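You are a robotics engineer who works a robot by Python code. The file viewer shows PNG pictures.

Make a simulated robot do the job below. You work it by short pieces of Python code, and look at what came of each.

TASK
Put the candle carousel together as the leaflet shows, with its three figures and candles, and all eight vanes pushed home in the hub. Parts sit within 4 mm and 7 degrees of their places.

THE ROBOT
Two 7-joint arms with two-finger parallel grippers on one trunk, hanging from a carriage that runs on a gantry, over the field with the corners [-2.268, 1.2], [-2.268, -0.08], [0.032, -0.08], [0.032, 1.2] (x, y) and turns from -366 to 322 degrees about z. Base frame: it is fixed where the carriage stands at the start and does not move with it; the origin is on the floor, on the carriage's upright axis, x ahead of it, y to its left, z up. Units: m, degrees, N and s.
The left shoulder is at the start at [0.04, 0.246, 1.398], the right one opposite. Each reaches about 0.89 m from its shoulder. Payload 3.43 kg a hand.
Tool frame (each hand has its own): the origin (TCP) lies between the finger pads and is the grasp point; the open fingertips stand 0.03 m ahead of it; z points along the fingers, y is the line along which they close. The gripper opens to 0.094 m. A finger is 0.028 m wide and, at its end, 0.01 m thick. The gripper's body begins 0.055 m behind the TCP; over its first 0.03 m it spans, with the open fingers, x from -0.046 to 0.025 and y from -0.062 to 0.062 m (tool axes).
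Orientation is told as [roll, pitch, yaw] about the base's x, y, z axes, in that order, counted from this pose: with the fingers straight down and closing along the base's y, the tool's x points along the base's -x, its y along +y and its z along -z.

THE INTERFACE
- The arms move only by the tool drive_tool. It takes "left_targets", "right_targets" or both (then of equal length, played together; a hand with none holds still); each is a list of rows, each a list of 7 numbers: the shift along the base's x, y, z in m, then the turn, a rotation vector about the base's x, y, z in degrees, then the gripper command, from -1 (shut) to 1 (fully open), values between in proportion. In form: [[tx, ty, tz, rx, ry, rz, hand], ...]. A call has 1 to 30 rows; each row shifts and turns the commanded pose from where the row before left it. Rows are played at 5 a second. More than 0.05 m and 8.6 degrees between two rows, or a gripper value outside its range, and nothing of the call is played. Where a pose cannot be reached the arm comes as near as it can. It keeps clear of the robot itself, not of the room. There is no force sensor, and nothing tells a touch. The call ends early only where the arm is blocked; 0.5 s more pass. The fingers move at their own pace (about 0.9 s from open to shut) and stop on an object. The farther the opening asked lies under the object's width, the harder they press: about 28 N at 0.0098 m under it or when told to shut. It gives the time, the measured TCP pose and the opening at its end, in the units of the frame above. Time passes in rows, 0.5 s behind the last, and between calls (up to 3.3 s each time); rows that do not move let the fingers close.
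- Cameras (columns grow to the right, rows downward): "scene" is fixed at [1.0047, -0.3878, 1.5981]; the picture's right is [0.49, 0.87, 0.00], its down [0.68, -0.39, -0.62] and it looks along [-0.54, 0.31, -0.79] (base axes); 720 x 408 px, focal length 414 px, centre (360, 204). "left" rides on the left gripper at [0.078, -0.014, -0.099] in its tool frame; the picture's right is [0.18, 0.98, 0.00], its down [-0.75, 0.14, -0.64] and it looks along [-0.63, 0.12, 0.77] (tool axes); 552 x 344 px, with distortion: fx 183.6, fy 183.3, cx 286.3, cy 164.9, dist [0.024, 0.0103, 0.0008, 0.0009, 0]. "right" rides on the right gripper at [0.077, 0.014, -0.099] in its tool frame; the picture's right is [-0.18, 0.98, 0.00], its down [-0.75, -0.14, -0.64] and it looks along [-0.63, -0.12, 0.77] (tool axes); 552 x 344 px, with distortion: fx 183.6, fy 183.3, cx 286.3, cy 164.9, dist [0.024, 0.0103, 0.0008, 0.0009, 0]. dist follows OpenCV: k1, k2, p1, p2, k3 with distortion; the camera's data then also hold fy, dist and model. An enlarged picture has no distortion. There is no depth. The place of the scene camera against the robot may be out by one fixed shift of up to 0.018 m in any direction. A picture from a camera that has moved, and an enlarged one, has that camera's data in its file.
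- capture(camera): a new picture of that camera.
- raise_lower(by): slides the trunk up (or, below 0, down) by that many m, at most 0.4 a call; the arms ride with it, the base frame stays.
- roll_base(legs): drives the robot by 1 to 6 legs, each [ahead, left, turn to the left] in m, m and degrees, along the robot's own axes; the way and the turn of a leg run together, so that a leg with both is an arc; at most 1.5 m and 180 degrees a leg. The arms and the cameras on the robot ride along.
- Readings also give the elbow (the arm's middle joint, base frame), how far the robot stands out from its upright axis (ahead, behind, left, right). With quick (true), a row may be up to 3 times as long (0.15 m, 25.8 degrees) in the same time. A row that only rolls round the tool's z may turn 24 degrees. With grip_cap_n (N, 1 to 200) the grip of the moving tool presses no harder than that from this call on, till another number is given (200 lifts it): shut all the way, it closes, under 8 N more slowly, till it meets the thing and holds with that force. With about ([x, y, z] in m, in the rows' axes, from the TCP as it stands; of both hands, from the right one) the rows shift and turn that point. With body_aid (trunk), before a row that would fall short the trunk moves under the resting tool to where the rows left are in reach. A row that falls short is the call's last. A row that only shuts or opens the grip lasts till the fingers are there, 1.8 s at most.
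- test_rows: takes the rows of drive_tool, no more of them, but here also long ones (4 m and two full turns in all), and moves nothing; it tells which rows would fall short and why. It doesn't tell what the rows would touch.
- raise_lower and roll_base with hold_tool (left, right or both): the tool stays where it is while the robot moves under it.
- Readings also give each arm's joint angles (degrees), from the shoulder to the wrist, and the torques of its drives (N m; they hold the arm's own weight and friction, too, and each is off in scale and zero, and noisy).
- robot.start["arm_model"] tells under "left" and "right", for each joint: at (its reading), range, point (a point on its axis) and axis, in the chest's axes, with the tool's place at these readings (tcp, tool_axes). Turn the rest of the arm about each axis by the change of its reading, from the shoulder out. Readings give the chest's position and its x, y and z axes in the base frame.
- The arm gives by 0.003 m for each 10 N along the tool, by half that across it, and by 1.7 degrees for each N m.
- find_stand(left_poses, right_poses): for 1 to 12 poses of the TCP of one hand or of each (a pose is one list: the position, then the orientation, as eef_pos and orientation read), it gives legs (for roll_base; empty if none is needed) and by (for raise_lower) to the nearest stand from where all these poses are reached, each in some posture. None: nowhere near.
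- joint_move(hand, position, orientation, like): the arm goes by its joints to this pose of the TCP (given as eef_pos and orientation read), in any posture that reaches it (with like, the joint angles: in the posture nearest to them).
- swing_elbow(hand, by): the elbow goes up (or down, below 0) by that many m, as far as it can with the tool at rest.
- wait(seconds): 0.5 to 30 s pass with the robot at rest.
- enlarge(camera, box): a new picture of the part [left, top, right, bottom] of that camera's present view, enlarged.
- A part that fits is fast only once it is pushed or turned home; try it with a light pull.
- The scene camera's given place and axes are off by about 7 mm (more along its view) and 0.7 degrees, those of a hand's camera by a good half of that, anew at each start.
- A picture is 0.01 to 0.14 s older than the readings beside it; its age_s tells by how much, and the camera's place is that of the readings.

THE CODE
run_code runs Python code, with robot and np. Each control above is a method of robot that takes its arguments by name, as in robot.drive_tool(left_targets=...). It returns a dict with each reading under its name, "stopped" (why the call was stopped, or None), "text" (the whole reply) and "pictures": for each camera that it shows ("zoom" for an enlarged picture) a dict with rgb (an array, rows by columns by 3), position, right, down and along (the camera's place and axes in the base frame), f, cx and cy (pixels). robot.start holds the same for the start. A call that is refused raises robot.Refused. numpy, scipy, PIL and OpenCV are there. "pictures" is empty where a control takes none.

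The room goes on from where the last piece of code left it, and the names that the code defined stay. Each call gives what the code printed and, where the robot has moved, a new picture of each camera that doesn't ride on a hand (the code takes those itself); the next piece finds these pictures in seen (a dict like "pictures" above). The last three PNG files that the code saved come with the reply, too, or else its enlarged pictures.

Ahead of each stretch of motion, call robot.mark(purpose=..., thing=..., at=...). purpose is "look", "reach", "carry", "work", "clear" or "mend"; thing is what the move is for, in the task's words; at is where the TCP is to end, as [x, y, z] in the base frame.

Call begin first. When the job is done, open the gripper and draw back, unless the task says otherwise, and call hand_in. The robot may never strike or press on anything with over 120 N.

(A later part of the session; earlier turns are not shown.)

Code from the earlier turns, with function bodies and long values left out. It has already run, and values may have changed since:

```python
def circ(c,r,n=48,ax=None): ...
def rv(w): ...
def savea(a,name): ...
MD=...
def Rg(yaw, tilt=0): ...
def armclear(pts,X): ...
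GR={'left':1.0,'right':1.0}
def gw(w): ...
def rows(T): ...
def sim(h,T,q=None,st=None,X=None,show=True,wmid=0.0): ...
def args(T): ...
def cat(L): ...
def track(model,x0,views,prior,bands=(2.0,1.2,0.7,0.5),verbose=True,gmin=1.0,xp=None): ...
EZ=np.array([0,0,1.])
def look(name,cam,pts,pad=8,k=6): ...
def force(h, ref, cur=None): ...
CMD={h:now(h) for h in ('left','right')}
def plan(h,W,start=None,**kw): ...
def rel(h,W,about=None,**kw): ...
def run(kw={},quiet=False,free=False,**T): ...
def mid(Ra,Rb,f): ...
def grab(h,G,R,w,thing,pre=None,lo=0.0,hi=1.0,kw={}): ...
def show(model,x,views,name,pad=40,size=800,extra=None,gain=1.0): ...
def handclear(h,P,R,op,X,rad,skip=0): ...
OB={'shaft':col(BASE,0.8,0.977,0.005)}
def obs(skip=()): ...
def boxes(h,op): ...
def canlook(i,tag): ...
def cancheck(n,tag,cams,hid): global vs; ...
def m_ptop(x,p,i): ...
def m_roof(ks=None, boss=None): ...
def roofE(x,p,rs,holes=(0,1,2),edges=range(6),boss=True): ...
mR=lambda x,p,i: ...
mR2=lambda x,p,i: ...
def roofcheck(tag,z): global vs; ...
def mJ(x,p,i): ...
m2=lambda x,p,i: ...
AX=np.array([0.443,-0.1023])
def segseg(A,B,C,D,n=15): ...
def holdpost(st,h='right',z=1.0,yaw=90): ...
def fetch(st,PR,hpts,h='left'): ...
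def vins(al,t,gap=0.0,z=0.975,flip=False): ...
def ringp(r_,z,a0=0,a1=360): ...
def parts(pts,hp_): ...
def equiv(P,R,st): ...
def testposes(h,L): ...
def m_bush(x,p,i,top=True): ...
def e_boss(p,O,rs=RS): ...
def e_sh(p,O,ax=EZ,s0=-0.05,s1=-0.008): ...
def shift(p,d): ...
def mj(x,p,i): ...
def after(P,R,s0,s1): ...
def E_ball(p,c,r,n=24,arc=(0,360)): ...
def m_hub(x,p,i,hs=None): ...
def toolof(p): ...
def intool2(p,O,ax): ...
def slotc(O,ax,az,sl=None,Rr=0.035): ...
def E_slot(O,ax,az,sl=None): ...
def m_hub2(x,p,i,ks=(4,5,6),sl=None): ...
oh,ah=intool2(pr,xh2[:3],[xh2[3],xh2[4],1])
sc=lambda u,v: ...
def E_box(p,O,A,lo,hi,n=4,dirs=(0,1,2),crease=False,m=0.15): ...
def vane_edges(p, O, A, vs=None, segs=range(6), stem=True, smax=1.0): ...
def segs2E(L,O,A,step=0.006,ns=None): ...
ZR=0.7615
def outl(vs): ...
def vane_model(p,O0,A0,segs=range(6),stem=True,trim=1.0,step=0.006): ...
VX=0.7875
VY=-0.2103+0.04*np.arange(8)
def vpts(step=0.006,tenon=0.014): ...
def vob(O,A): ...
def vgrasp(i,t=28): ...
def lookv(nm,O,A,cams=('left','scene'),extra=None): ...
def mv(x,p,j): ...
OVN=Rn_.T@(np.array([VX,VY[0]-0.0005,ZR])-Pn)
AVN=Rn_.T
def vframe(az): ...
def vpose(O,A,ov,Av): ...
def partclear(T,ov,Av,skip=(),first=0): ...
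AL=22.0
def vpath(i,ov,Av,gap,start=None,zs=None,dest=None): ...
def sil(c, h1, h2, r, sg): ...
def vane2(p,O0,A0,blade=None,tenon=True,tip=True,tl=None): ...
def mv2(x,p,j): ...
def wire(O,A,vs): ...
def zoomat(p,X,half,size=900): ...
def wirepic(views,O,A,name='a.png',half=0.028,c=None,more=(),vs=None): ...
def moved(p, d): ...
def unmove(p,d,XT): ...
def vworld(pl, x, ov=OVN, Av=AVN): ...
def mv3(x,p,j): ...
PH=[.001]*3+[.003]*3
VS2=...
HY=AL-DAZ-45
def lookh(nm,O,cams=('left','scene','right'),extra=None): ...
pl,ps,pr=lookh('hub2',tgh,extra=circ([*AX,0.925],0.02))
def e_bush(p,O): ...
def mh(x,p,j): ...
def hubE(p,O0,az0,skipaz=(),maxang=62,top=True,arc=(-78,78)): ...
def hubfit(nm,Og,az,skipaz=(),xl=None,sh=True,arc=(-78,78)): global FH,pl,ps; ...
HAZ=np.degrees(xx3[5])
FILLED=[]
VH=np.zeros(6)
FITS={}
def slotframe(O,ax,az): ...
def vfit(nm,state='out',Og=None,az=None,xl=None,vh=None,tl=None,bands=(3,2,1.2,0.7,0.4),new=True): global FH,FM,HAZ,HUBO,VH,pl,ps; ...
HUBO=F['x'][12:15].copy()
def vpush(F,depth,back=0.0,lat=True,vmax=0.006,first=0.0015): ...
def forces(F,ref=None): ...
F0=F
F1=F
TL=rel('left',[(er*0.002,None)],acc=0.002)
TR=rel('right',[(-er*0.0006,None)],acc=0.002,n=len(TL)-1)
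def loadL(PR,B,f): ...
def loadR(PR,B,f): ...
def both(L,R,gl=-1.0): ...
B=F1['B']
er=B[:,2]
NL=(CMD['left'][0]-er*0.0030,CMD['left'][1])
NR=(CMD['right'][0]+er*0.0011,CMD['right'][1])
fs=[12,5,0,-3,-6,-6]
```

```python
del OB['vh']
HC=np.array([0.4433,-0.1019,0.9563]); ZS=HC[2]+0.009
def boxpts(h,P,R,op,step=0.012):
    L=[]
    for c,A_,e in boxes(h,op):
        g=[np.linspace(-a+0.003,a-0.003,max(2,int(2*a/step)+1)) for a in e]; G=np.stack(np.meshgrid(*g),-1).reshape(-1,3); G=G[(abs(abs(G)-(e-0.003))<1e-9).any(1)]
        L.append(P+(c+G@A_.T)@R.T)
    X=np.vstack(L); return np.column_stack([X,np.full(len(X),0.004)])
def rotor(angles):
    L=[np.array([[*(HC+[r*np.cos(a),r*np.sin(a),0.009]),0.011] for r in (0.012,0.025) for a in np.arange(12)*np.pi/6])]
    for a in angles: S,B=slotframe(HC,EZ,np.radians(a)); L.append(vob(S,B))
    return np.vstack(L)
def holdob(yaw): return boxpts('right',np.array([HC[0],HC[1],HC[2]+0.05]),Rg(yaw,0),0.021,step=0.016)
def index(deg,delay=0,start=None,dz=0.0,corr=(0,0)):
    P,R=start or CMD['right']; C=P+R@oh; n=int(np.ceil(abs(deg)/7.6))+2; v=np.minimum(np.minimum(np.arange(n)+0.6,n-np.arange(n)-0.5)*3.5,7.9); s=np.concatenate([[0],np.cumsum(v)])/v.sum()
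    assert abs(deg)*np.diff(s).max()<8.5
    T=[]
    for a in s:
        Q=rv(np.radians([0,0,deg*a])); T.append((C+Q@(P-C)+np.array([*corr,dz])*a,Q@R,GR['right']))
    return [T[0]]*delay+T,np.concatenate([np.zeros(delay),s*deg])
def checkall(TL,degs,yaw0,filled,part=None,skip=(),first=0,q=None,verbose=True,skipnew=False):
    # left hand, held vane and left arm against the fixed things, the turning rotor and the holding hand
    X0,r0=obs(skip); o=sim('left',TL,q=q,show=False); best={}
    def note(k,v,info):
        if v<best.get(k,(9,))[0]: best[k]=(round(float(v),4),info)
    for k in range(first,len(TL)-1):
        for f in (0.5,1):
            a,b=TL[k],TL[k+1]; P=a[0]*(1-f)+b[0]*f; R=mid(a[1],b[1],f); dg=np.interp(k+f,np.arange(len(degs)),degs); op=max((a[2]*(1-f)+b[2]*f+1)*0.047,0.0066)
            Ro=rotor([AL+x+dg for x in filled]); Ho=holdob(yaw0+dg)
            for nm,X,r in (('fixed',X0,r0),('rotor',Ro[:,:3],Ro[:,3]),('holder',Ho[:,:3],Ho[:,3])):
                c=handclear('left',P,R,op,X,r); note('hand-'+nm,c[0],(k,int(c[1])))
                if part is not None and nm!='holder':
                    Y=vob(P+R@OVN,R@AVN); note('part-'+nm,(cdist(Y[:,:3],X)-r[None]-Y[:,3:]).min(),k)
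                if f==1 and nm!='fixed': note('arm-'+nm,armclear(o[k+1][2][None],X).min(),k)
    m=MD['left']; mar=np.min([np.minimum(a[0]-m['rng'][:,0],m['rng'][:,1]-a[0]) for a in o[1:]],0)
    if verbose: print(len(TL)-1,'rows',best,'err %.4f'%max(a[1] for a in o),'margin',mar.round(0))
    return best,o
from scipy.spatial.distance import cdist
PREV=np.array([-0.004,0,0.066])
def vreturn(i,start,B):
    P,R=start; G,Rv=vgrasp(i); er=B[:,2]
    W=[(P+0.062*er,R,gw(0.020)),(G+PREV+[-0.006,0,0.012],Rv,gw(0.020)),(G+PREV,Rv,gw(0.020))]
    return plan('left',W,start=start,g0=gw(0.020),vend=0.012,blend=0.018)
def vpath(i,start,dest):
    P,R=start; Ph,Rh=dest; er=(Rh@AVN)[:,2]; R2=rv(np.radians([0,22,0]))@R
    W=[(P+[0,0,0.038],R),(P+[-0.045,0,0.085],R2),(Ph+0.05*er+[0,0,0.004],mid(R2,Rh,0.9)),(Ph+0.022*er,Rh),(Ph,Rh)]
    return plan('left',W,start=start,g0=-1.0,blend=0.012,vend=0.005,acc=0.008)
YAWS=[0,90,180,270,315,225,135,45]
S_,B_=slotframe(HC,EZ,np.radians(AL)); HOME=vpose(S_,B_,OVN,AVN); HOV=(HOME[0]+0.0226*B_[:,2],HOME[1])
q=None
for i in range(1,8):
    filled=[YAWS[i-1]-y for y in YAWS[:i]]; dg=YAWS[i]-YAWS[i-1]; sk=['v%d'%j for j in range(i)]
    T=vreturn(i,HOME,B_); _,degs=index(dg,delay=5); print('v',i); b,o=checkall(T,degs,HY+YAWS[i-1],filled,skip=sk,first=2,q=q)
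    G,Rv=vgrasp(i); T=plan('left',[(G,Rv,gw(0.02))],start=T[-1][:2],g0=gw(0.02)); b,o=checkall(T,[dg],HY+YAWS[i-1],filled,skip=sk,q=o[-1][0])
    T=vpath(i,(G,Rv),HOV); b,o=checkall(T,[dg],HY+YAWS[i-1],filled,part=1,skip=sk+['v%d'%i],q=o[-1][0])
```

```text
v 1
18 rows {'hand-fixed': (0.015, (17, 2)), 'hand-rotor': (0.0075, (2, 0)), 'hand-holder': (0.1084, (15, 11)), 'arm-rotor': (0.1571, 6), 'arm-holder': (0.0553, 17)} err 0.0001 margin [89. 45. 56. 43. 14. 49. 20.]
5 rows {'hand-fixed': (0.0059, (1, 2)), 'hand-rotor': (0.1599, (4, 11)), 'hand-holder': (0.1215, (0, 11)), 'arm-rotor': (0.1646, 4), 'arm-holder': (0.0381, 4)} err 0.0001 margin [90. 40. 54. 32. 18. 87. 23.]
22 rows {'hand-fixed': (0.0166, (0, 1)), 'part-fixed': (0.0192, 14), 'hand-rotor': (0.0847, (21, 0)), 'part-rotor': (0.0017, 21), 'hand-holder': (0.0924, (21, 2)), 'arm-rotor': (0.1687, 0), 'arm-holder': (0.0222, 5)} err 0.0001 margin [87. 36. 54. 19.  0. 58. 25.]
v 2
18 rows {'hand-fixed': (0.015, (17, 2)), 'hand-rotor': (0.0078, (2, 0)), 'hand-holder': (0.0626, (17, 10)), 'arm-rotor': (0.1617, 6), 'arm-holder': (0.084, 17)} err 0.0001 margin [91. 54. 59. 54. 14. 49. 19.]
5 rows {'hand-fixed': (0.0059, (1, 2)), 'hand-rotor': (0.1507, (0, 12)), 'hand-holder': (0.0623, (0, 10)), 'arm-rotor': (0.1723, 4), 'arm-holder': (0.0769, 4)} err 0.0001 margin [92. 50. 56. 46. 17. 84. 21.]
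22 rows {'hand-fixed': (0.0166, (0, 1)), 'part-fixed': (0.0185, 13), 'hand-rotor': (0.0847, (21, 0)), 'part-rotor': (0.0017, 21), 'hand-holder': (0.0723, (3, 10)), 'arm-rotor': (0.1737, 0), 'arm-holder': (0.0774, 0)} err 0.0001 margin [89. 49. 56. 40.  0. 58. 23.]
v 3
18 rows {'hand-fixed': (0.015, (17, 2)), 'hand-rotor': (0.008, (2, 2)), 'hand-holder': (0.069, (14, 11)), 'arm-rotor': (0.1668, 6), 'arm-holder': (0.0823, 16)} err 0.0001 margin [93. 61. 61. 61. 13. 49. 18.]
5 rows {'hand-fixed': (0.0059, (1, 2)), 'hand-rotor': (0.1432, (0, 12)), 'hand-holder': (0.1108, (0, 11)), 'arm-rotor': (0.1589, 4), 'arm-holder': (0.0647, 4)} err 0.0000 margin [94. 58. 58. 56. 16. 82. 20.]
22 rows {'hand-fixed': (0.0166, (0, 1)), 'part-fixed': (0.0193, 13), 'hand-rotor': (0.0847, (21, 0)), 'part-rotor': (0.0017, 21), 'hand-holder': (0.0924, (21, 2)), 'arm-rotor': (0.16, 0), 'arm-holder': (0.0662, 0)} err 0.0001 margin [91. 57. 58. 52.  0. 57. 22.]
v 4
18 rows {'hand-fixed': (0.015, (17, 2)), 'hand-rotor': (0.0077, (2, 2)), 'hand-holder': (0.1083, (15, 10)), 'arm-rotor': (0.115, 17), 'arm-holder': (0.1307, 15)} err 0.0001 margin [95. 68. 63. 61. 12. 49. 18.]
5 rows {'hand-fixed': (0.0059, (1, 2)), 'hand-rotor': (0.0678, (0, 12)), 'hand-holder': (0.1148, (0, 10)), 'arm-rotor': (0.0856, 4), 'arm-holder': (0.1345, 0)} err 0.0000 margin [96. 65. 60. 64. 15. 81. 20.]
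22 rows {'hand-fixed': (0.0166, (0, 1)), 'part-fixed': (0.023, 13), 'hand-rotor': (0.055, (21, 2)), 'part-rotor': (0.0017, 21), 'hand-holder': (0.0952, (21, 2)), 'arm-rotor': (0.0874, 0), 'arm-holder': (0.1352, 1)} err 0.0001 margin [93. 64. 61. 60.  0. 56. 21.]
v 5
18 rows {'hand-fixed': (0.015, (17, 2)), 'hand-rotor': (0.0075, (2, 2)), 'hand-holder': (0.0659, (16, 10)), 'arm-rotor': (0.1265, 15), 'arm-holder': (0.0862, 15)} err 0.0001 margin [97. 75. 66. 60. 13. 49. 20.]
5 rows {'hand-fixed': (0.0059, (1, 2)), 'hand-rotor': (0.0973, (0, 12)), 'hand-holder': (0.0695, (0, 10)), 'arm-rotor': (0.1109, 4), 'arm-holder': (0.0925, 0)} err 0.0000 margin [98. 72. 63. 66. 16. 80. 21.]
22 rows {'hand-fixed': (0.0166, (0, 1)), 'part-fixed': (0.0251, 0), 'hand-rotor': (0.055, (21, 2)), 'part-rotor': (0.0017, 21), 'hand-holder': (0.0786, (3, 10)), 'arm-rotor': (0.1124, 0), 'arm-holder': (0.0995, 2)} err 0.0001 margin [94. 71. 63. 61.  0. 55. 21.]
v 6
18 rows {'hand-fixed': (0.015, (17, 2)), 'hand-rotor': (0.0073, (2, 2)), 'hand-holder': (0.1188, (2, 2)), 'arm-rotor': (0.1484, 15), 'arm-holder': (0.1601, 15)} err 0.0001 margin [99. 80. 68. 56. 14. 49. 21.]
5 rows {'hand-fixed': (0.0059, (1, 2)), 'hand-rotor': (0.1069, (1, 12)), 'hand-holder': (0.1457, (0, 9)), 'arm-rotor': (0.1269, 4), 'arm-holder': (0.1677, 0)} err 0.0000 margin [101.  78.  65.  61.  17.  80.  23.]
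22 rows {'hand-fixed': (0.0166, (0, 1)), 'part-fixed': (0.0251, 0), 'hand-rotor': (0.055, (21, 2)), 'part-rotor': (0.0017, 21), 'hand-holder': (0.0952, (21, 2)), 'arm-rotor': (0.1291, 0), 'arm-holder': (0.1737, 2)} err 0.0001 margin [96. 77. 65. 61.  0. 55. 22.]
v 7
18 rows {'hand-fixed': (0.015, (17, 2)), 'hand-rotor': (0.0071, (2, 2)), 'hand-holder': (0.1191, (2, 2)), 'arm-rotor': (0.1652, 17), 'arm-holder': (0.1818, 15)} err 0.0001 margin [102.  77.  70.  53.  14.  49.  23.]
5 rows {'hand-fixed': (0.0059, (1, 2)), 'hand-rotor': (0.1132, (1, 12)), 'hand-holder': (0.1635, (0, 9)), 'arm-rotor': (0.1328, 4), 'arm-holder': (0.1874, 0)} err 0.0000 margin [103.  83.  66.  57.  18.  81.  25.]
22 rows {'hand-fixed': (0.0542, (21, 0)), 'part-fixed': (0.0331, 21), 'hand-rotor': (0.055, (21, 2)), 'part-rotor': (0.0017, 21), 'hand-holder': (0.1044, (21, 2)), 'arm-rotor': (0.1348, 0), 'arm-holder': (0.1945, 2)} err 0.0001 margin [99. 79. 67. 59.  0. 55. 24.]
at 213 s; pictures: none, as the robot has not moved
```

```python
NR=(NR[0]+[0,-0.0003,0.0006],NR[1])
fl=[0,5,8,8,3]; fr=[0,5,8,8,1]
robot.mark(purpose='work',thing='vane 1',at=[float(a) for a in NL[0]])
run(**both([CMD['left']]+[loadL(NL,B,f) for f in fl],[CMD['right']]+[loadR(NR,B,f) for f in fr])); forces(F0,F1['log'])
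F=vfit('w0i',state='home')
```

```text
left [0.5625, -0.0484, 0.969] [-74.6, 26.1, -36.4] op 0.0066 q [45.5, 60.3, -58.2, 80.3, -60.7, 56.3, 133.9] elb [0.5183, 0.3364, 1.149] tq [13.4, 8.76, 11.06, 2.44, 0.61, 0.79, 0.19]
right [0.4436, -0.1037, 1.0075] [0.0, 0.0, -18.3] op 0.0213 q [106.1, -16.2, -109.4, 77.0, -69.8, 20.4, 161.4] elb [0.214, -0.2608, 1.3501] tq [17.97, 0.94, 10.1, -1.57, 0.18, -0.14, -0.43]
t 214.3 chest [0.032, 0.0599, 1.2728] [0.0333, 0.0635, -41.0]
left off target mm [ 0.9 -0.8 -0.8] deg [ 0.04 -0.19 -0.04]
right off target mm [-1.  -1.4  0.9] deg [-0.   -0.05 -0.23]
force on left (u,n,s) [-2.5  0.5  0.8] on right [-0.8 -1.2 -0.5]
tip off slot (u,n,s) mm [  0.28   0.25 -18.48] shoulder [0.18 0.14 0.12] turn needed (u,n,s) [-0.34  0.33  0.53]
in hand [-0.26 -0.27 -0.04] [-0.06 -0.03 -0.39] hub [ 0.4429 -0.1019  0.9561] az 21.65 tilt [ 0.36 -0.43] bush [ 0.4431 -0.1018  0.9345] cam [-0.4  1.  -0.6  3.6 -0.1 -1.5]
at 214 s; pictures: scene, b.png, a.png
```

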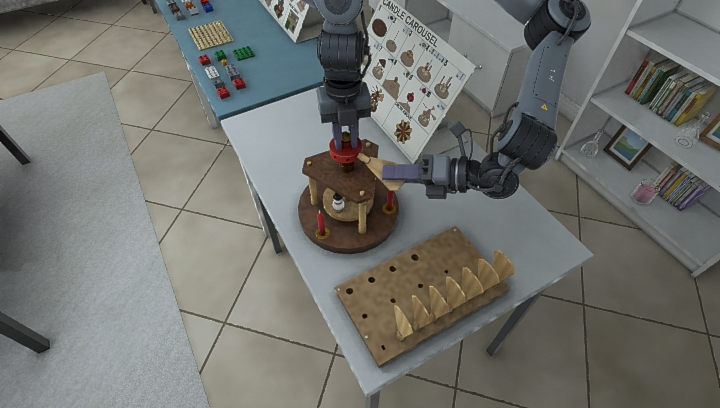

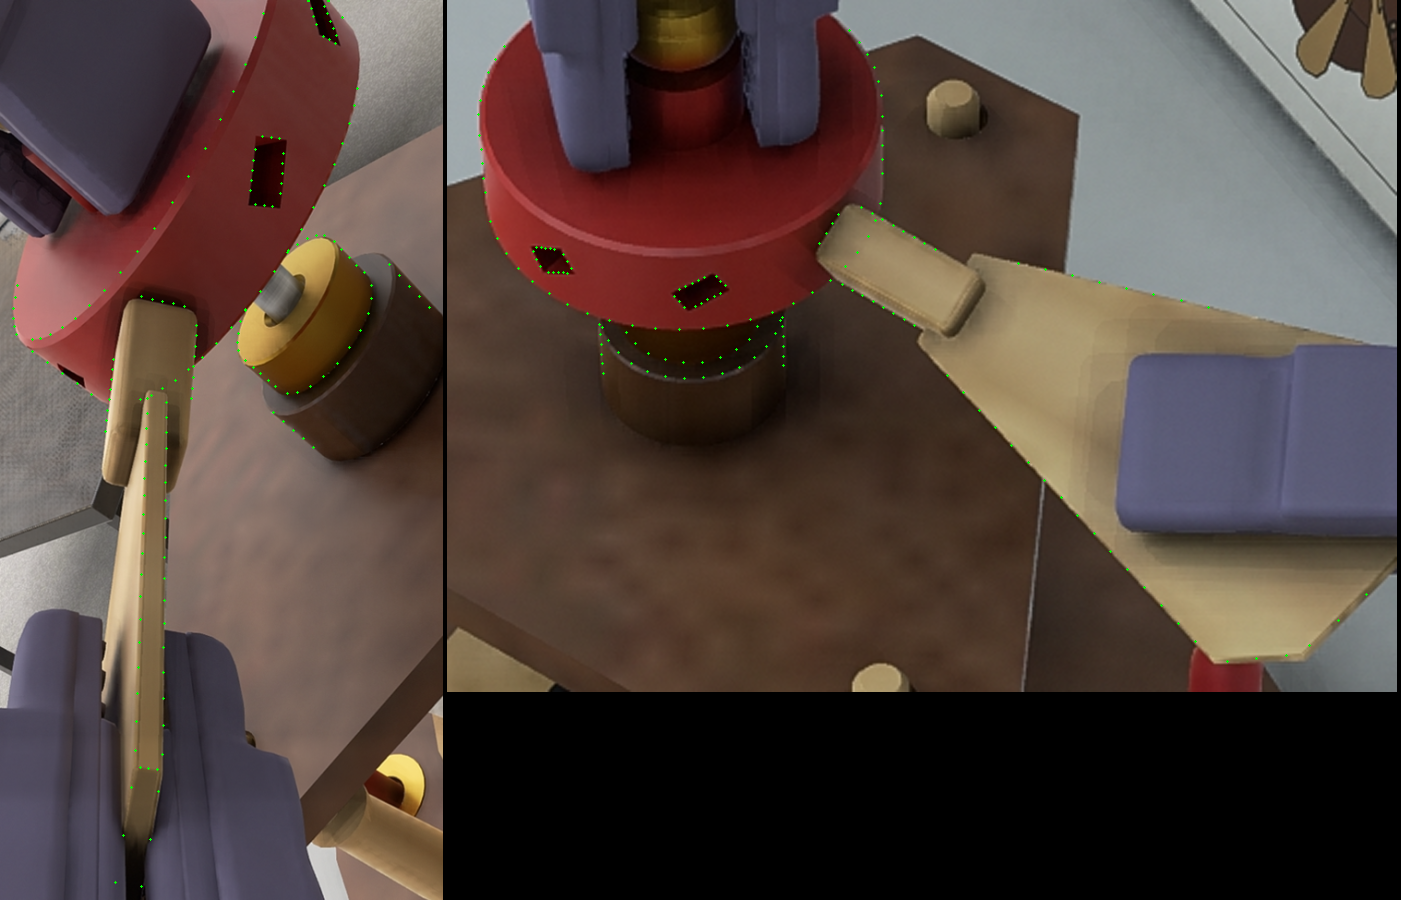

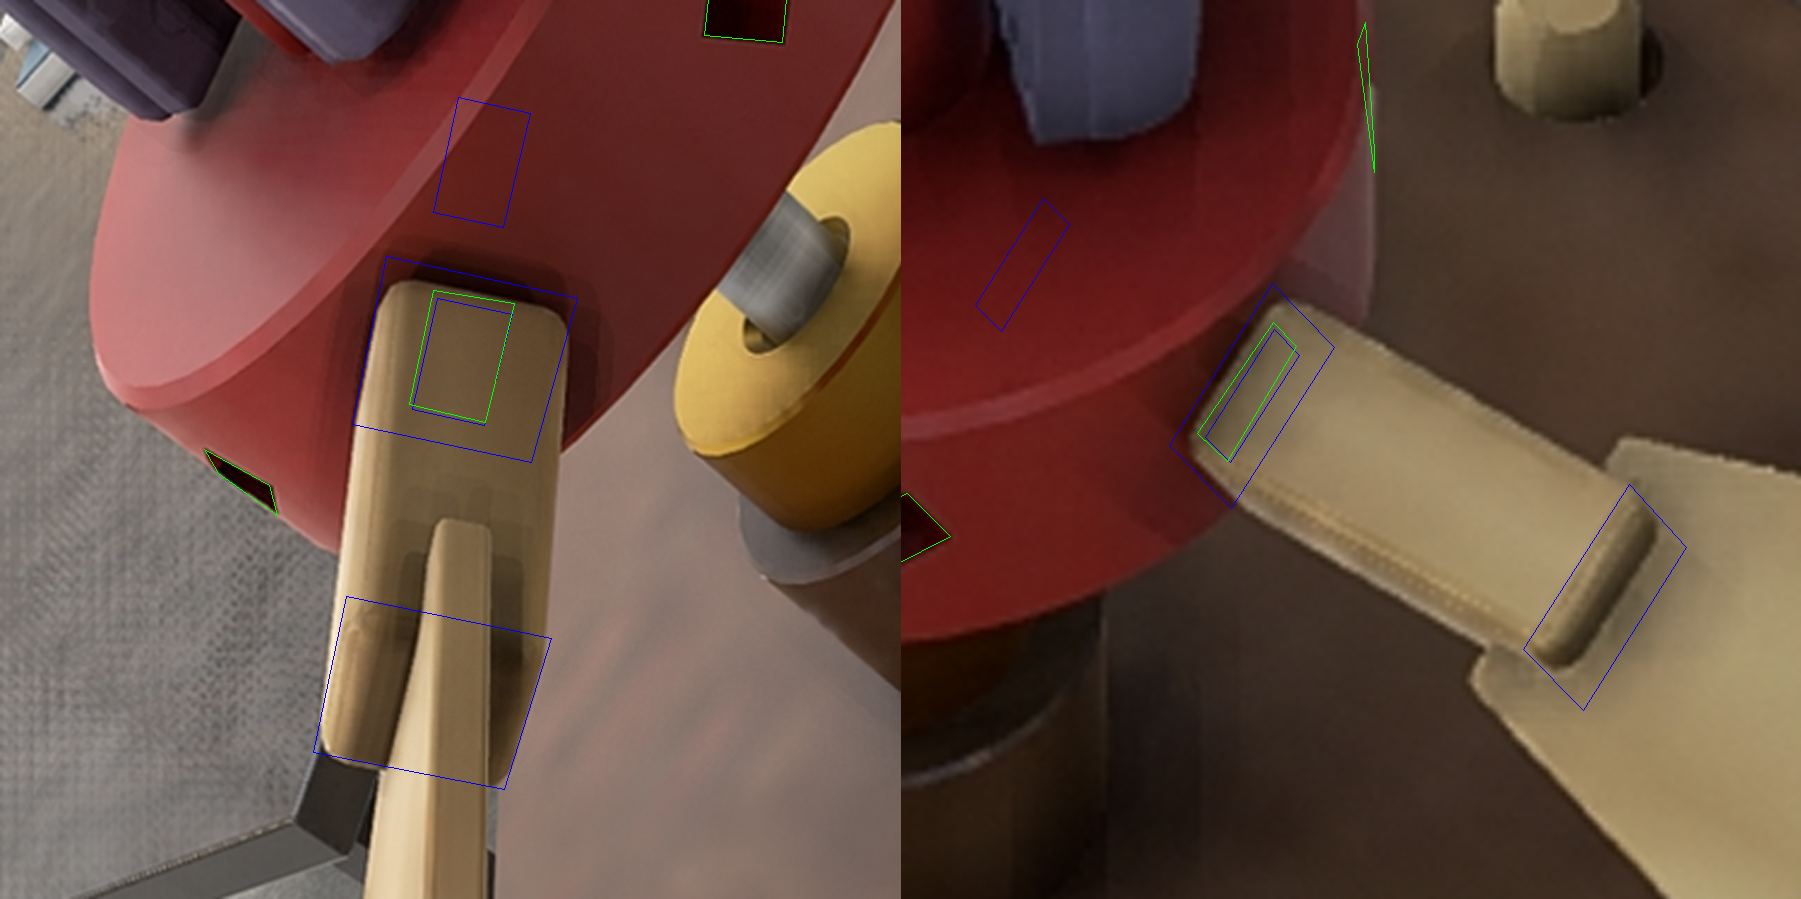

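```python
P,R=CMD['left']; robot.mark(purpose='clear',thing='vane 1',at=[float(a) for a in P+0.062*er]); run(left=[(P,R,-1.0),(P,R,gw(0.022))])
def freefit(nm,az=None,cams=('left','scene')):
    # the vane that sits free in the slot at az
    global pl,ps
    az=HAZ if az is None else az; S,B=slotframe(HUBO,EZ,np.radians(az))
    X=np.vstack([circ(HUBO,0.038),circ(HUBO+[0,0,0.02],0.038),circ([*AX,0.925],0.02),vob(S,B)[:,:3]])
    pl=look(nm+'l','left',X,pad=6,k=6); ps=look(nm+'s','scene',X,pad=4)
    FH=[hubE(p,HUBO,np.radians(az),maxang=70,skipaz=[az+a for a in FILLED]+[az]) for p in (pl,ps)]; FM=[vane2(p,S,B,tenon=False) for p in (pl,ps)]
    def pv(x): S,B=slotframe(x[12:15],np.array([x[15],x[16],1]),x[17]); return S+B@x[:3],B@rv(x[3:6])
    def m(x,p,j):
        XT=cat([FM[j](*pv(x)),FH[j](x[12:15],np.array([x[15],x[16],1]),x[17])]); return unmove(pl,x[6:12],XT) if j==0 else XT
    x=track(m,[0]*12+[*HUBO,0,0,np.radians(az)],[pl,ps],[.0005,.0005,.002,.03,.03,.02]+PH+[.0015,.0015,.0005,.005,.005,.01],bands=(4,3,2,1.2,0.7,0.4),verbose=False)
    print('free vane: shoulder (u,n,s)',(x[:3]*1e3).round(2),'turn',np.degrees(x[3:6]).round(2),'hub',x[12:15].round(4),'az %.2f'%np.degrees(x[17])); show(m,x,[pl,ps],'b.png',size=900,pad=15); return x
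HUBO=F['x'][12:15].copy(); HAZ=np.degrees(F['x'][17]); xf=freefit('w0j')
```

```text
left [0.5627, -0.0486, 0.9691] [-74.7, 26.1, -36.5] op 0.022 q [45.6, 60.3, -58.2, 80.3, -60.7, 56.3, 133.9] elb [0.5183, 0.3364, 1.149] tq [13.91, 9.56, 10.79, 2.82, 0.58, 0.85, 0.22]
t 215.3 chest [0.032, 0.0599, 1.2728] [0.0333, 0.0635, -41.0]
left off target mm [ 1.1 -1.  -0.7] deg [-0.03 -0.14 -0.09]
free vane: shoulder (u,n,s) [0.44 0.26 0.36] turn [-2.19  2.11  0.17] hub [ 0.443  -0.1023  0.9563] az 21.57
at 215 s; pictures: scene, b.png
```

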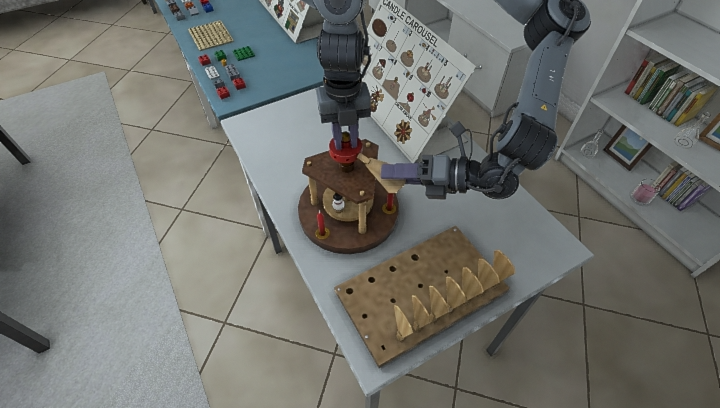

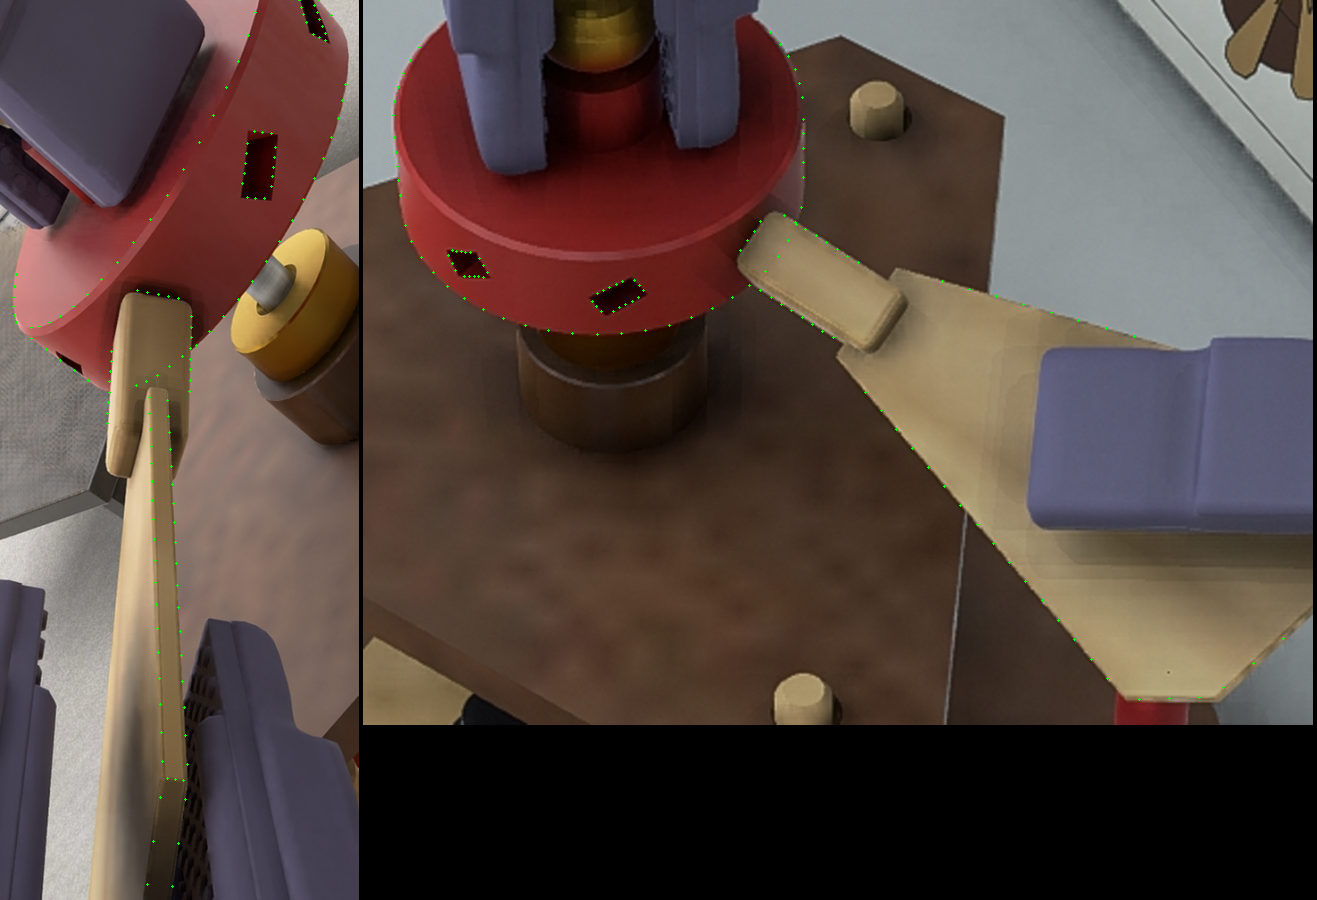

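```python
DROOP=rv(np.radians([-2.2,2.1,0]))
def rotor(angles):
    L=[np.array([[*(HC+[r*np.cos(a),r*np.sin(a),0.009]),0.011] for r in (0.012,0.025) for a in np.arange(12)*np.pi/6])]
    for a in angles: S,B=slotframe(HC,EZ,np.radians(a)); L.append(vob(S,B@DROOP))
    return np.vstack(L)
def vreturn(i,start,B,g0):
    P,R=start; G,Rv=vgrasp(i); er=B[:,2]; dn=0.003*B[:,1]
    W=[(P+0.008*er+dn,R,gw(0.030)),(P+0.068*er+dn,R,gw(0.030)),(G+PREV+[-0.006,0,0.012],Rv,gw(0.020)),(G+PREV,Rv,gw(0.020))]
    return plan('left',W,start=start,g0=g0,vend=0.012,blend=0.015,acc=0.009)
def goreturn(i,B,opened=True,corr=(0,0),dz=0.0,turn=True,extra=0.0):
    global FILLED,HAZ
    filled=[YAWS[i-1]-y for y in YAWS[:i]]; dg=YAWS[i]-YAWS[i-1]; sk=['v%d'%j for j in range(i)]
    T=vreturn(i,CMD['left'],B,gw(0.030) if not opened else GR['left']); TR,degs=index(dg+extra,delay=5,corr=corr,dz=dz)
    b,o=checkall(T,degs,HY+YAWS[i-1],filled,skip=sk,first=1); assert b['hand-fixed'][0]>0.008 and b['hand-rotor'][0]>0.004 and b['arm-rotor'][0]>0.02
    if not opened: T=[(*CMD['left'],-1.0)]+T; TR=[TR[0]]+TR
    Rw,n=args(dict(left=T,right=TR)); txt=robot.test_rows(**{h+'_targets':a for h,a in Rw.items()})['text']; assert txt.startswith('every'),txt
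    robot.mark(purpose='reach',thing='vane %d'%(i+1),at=[float(a) for a in vgrasp(i)[0]]); c=CMD['right']; run(left=T,right=TR); FILLED=[YAWS[i]-y for y in YAWS[:i]]; HAZ=AL
def precheck(i):
    global pl,ps
    O=np.array([VX,VY[i],ZR]); A=rv([0.022,0,0]); pl,ps=lookv('v%da'%i,O,A); FM=[vane_model(p,O,A,segs=(range(6) if j else (0,1,2))) for j,p in enumerate((pl,ps))]
    def mv(x,p,j):
        X,T=FM[j](np.array([x[0],x[1],ZR]),rv([x[2],x[3],0])); return (X-x[4:7]*(j==0)),T
    x=track(mv,[VX,VY[i],0.022,0,0,0,0],[pl,ps],[.0005,.0005,.02,.01,.001,.001,.001],bands=(3,2,1.2,0.7,0.5)); show(mv,x,[pl,ps],'a.png',size=600)
    e=toolof(pl)[0]+x[4:7]-CMD['left'][0]; print('hand error mm',(e*1e3).round(1)); return x,e
CMD['right']=CMD['right']; NRc=CMD['right']
goreturn(1,B,corr=(-0.0001,0.0)); xp_,e=precheck(1)
ps=look('rot1','scene',np.vstack([circ(HC,0.16),circ([*AX,0.75],0.13)]),pad=4,k=4); savea(ps['rgb'],'b.png')
```

```text
19 rows {'hand-fixed': (0.015, (18, 2)), 'hand-rotor': (0.0095, (1, 1)), 'hand-holder': (0.0823, (1, 2)), 'arm-rotor': (0.1297, 1), 'arm-holder': (0.0548, 18)} err 0.0000 margin [89. 45. 56. 43. 13. 48. 20.]
left [0.7772, -0.1719, 0.9227] [0.1, -28.0, -0.1] op 0.0203 q [80.5, 21.9, -92.3, 44.0, -66.2, -26.7, 149.8] elb [0.5314, 0.0841, 1.2204] tq [23.27, 1.52, 8.2, 0.18, 0.6, -0.52, 0.15]
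right [0.4431, -0.1016, 1.0074] [0.0, 0.1, 72.2] op 0.0213 q [114.1, -18.9, -118.5, 80.5, -57.2, 28.1, 78.6] elb [0.2072, -0.2436, 1.3888] tq [17.66, 2.15, 8.51, -2.49, 0.11, -0.03, -0.37]
t 219.7 chest [0.0306, 0.0597, 1.2734] [0.0332, 0.0635, -41.0]
left off target mm [ 1.2 -1.1 -0.9] deg [ 0.09 -0.   -0.05]
right off target mm [-1.  -0.4  0.8] deg [-0.05  0.03  0.27]
fit [ 0.7872 -0.1707  0.02   -0.001   0.0017  0.0004 -0.001 ] sd*1e3 [0.09 0.05 0.44 1.37 0.43 0.08 0.63] inliers ['29/44', '39/54']
hand error mm [ 2.5 -0.3 -0.4]
at 220 s; pictures: scene, a.png, b.png
```

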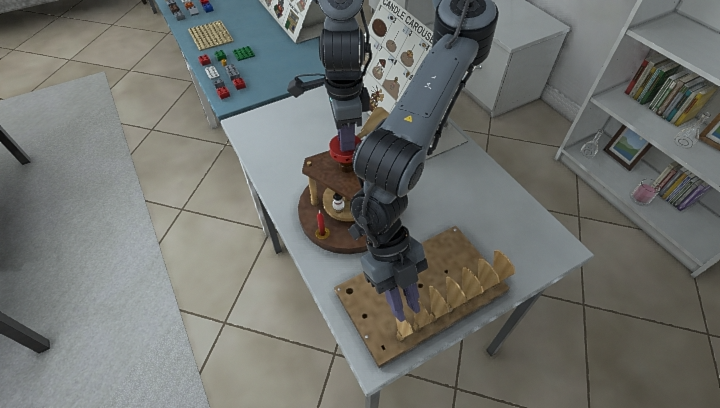

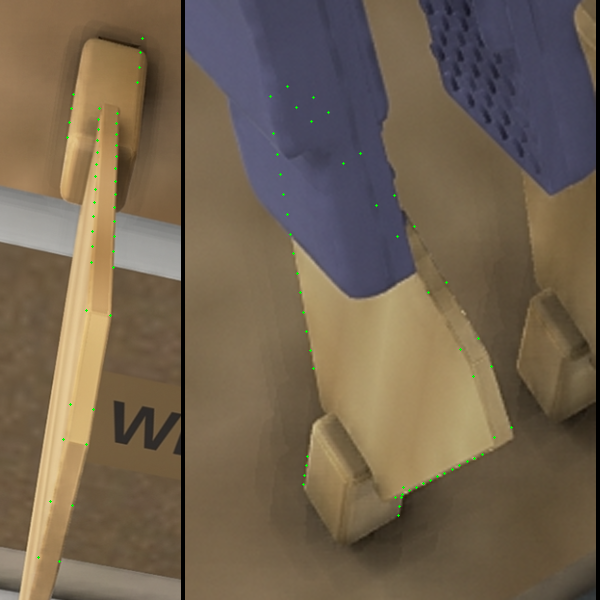

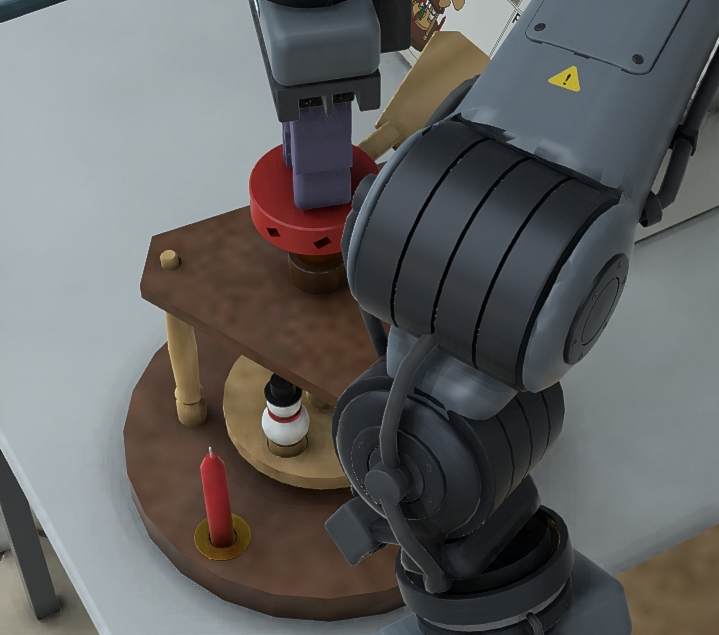

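```python
for k in ('w0b','w0c','w0i'):
    f=FITS[k]; print(k,f['hand'][0].round(4),f['log']['left_eef_pos'])
def fetchv(i,e,gap=0.0042,off=(0,0,0)):
    global VH,HUBO
    G,Rv=vgrasp(i); c=np.array([-0.0007,-e[1]*0.8,0])
    grab('left',G+c,Rv,0.018,'vane %d'%(i+1),lo=0.0055,hi=0.0078); sk=['v%d'%j for j in range(i+1)]
    S,B=slotframe(HC,EZ,np.radians(AL)); Ph,Rh=vpose(S+(VS2[14]+gap)*B[:,2],B,OVN,AVN)
    T=vpath(i,CMD['left'],(Ph+np.array(off),Rh)); b,o=checkall(T,[0],HY+YAWS[i],FILLED,part=1,skip=sk); assert min(b['hand-fixed'][0],b['part-fixed'][0],b['hand-rotor'][0],b['arm-rotor'][0])>0.008 and b['part-rotor'][0]>0
    txt=robot.test_rows(left_targets=rows(T))['text']; assert txt.startswith('every'),txt
    robot.mark(purpose='carry',thing='vane %d'%(i+1),at=[float(a) for a in Ph-(VS2[14]+gap)*B[:,2]]); run(left=T); del OB['v%d'%i]; VH=np.zeros(6); HUBO=HC.copy()
fetchv(1,e); F=vfit('w1a')
```

```text
w0b [ 0.5835 -0.0392  0.9693] [0.584, -0.0397, 0.9702]
w0c [ 0.5678 -0.0451  0.9694] [0.5676, -0.0451, 0.9708]
w0i [ 0.5626 -0.0476  0.9688] [0.5625, -0.0484, 0.969]
left [0.779, -0.1705, 0.8575] [0.4, -27.8, 0.0] op 0.0068 q [74.5, 17.0, -93.2, 33.2, -57.6, -25.0, 143.6] elb [0.5109, 0.0595, 1.181] tq [23.42, 1.08, 6.16, -0.26, 0.74, -0.49, 0.07]
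t 221.7 chest [0.0306, 0.0598, 1.2733] [0.0332, 0.0635, -41.0]
left off target mm [-0.3  0.  -0.1] deg [0.35 0.2  0.19]
22 rows {'hand-fixed': (0.0163, (0, 1)), 'part-fixed': (0.0192, 14), 'hand-rotor': (0.0849, (21, 0)), 'part-rotor': (0.0019, 21), 'hand-holder': (0.0926, (21, 2)), 'arm-rotor': (0.168, 0), 'arm-holder': (0.0199, 5)} err 0.0001 margin [87. 35. 54. 18.  0. 57. 26.]
left [0.5852, -0.0383, 0.9692] [-74.8, 26.1, -36.3] op 0.0068 q [51.2, 60.1, -64.9, 75.0, -62.4, 60.5, 130.2] elb [0.5274, 0.3248, 1.1611] tq [13.9, 9.61, 10.65, 2.17, 0.57, 0.78, 0.14]
t 226.6 chest [0.0306, 0.0597, 1.2729] [0.0333, 0.0635, -41.0]
left off target mm [ 1.6 -0.1  0.1] deg [-0.03 -0.1   0.14]
tip off slot (u,n,s) mm [ 1.51 -0.03  4.89] shoulder [ 1.36 -0.22 23.49] turn needed (u,n,s) [-0.6   0.45  0.1 ]
in hand [ 0.91 -0.2   0.08] [-0.02 -0.28 -0.5 ] hub [ 0.4431 -0.1018  0.9563] az 21.97 tilt [0.25 0.68] bush [ 0.4431 -0.1016  0.9346] cam [-0.9  0.2 -1.3 -0.5  1.1 -3.8]
at 227 s; pictures: scene, b.png, a.png
```

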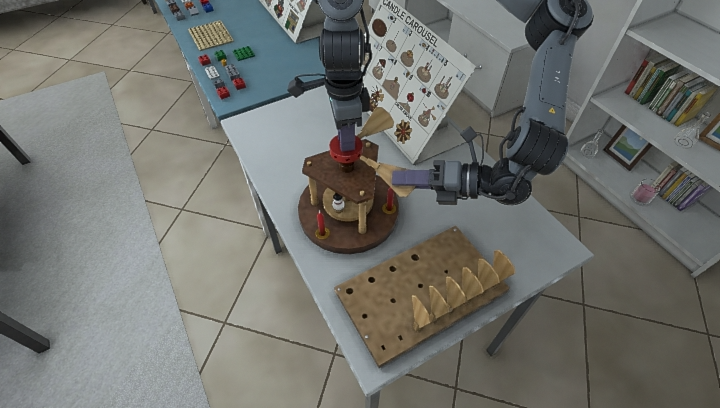

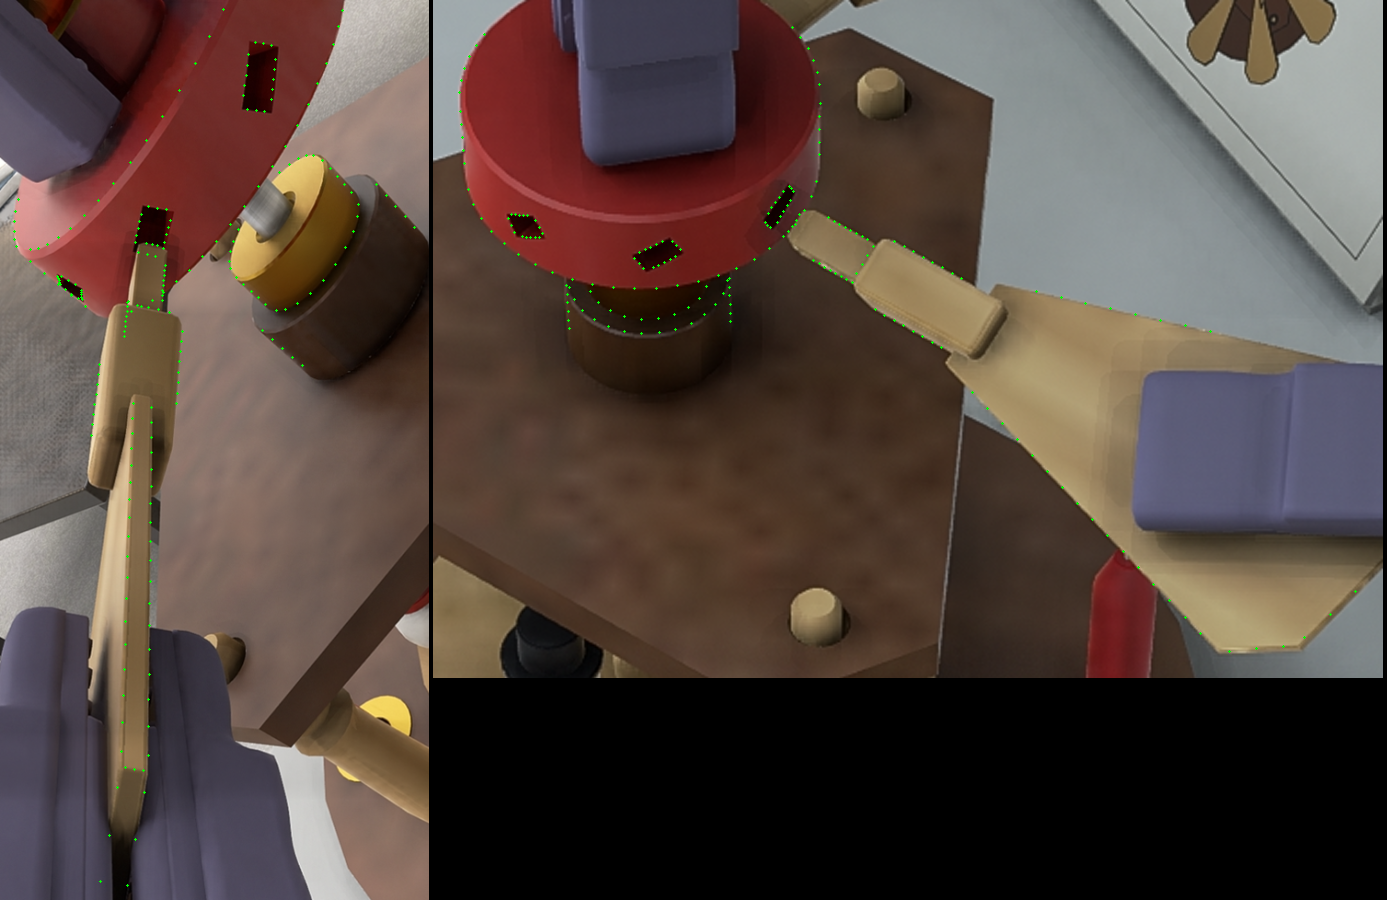

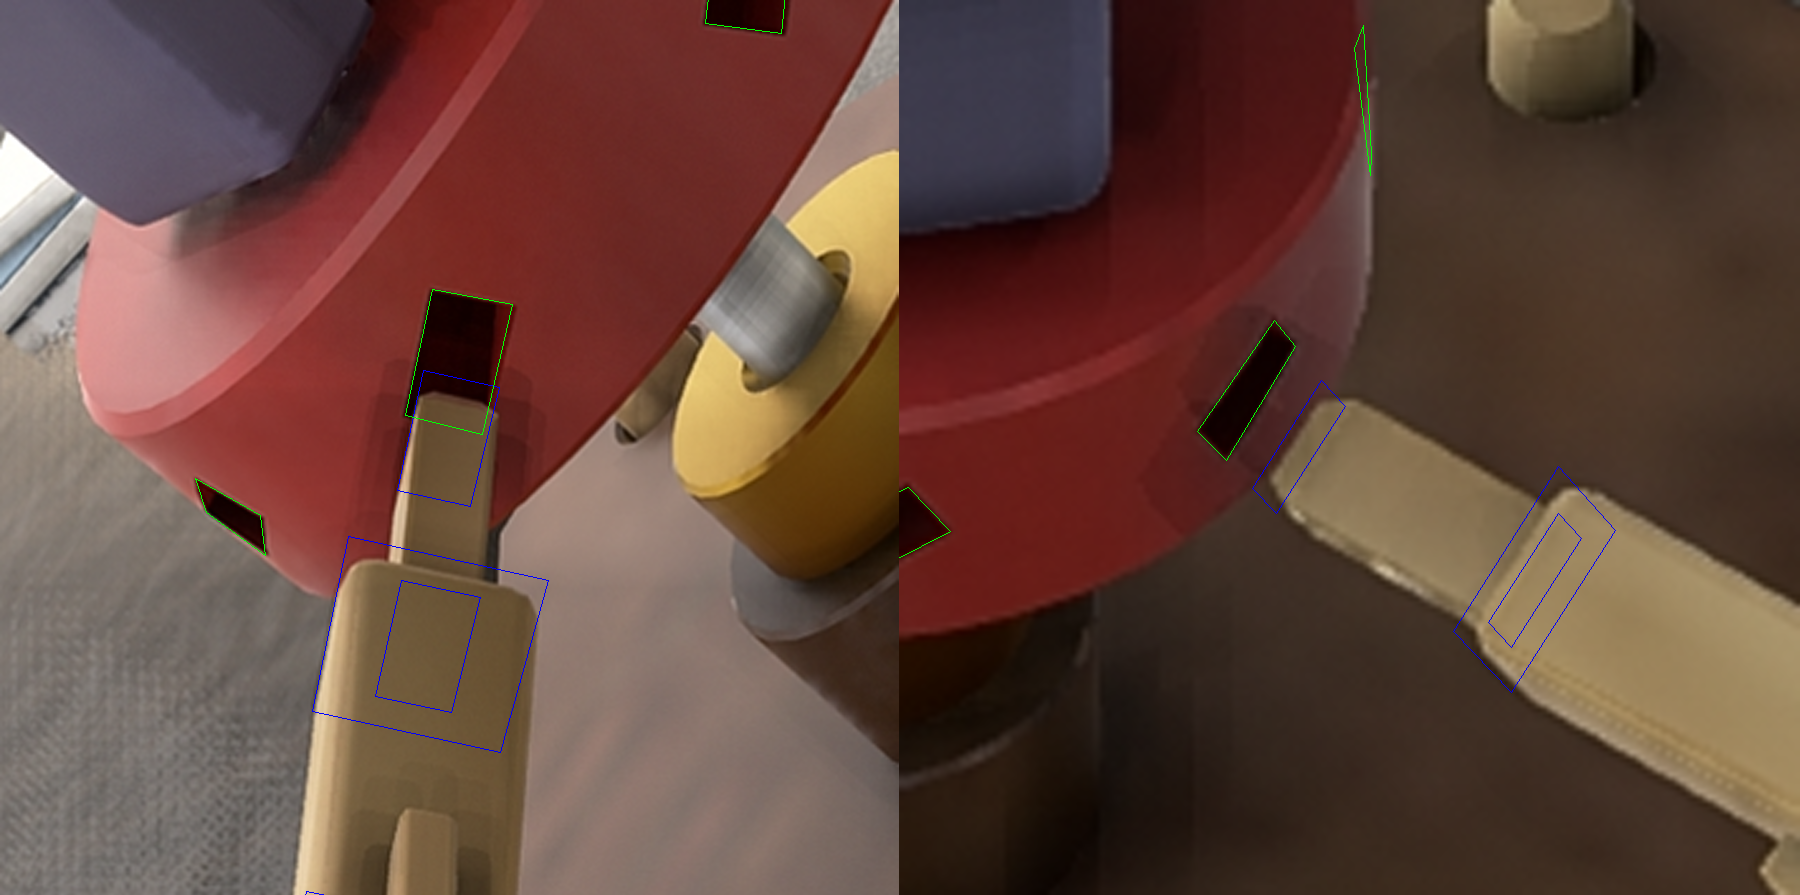

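```python
def seatv(i,F,inside=0.005):
    B=F['B']; er=B[:,2]; gap=(F['tip']-F['S'])@er; assert np.linalg.norm((B.T@(F['tip']-F['S']))[:2])<0.003 and 0.002<gap<0.008
    vpush(F,gap+inside,first=min(0.0012,gap-0.002),vmax=0.005); fr=B.T@force('right',F['log']); print('entry force on right',fr.round(1)); assert abs(fr[2])<2.5
    rest=VS2[14]-inside-0.0001; T=rel('left',[(-er*rest,None)],acc=0.004,vmax=0.007,vend=0.004); NL=T[-1][:2]; NR=CMD['right']
    fl=[4,8,8,3]; fr=[4,8,8,1]
    robot.mark(purpose='work',thing='vane %d'%(i+1),at=[float(a) for a in NL[0]])
    run(**both([t[:2] for t in T]+[loadL(NL,B,f) for f in fl],[NR]*len(T)+[loadR(NR,B,f) for f in fr])); forces(F)
    return NR
NRc=seatv(1,F); HUBO=F['x'][12:15].copy(); F1=F; F=vfit('w1b',state='home')
```

```text
left [0.5753, -0.041, 0.9696] [-74.8, 25.9, -36.3] op 0.0068 q [48.5, 60.8, -62.1, 77.9, -60.8, 58.9, 132.4] elb [0.5221, 0.334, 1.1579] tq [13.74, 10.02, 10.44, 2.84, 0.51, 0.81, 0.19]
t 227.5 chest [0.0306, 0.0598, 1.2729] [0.0332, 0.0635, -41.0]
left off target mm [ 1.4 -0.3 -0.3] deg [-0.15 -0.26  0.14]
entry force on right [-0.3  0.  -0.5]
left [0.5631, -0.0474, 0.9702] [-74.7, 25.9, -36.2] op 0.0068 q [45.3, 61.3, -58.8, 81.6, -58.5, 56.5, 135.3] elb [0.5195, 0.3408, 1.1532] tq [13.57, 8.75, 11.16, 3.35, 0.54, 0.99, 0.19]
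right [0.4445, -0.1024, 1.0067] [-0.2, 0.0, 72.1] op 0.0213 q [114.1, -18.7, -118.4, 80.7, -57.1, 27.9, 78.7] elb [0.2079, -0.2427, 1.3865] tq [17.99, 1.66, 8.05, -3.0, 0.27, -0.41, -0.39]
t 229.3 chest [0.0306, 0.0597, 1.2729] [0.0333, 0.0635, -41.0]
left off target mm [ 2.4 -1.2  0.3] deg [-0.08 -0.31  0.19]
right off target mm [ 0.2 -1.3  0.1] deg [-0.04 -0.14  0.17]
force on left (u,n,s) [0.3 1.  2.2] on right [-1.1  0.2 -1.6]
tip off slot (u,n,s) mm [  0.18   0.14 -18.46] shoulder [0.13 0.06 0.14] turn needed (u,n,s) [-0.27  0.16 -0.28]
in hand [ 1.19 -0.3  -0.25] [-0.16 -0.23 -0.29] hub [ 0.443  -0.1021  0.9562] az 22.15 tilt [-0.17  0.32] bush [ 0.443  -0.1019  0.9345] cam [-0.4  1.6 -0.4  5.6  1.8 -4.5]
at 229 s; pictures: scene, b.png, a.png
```

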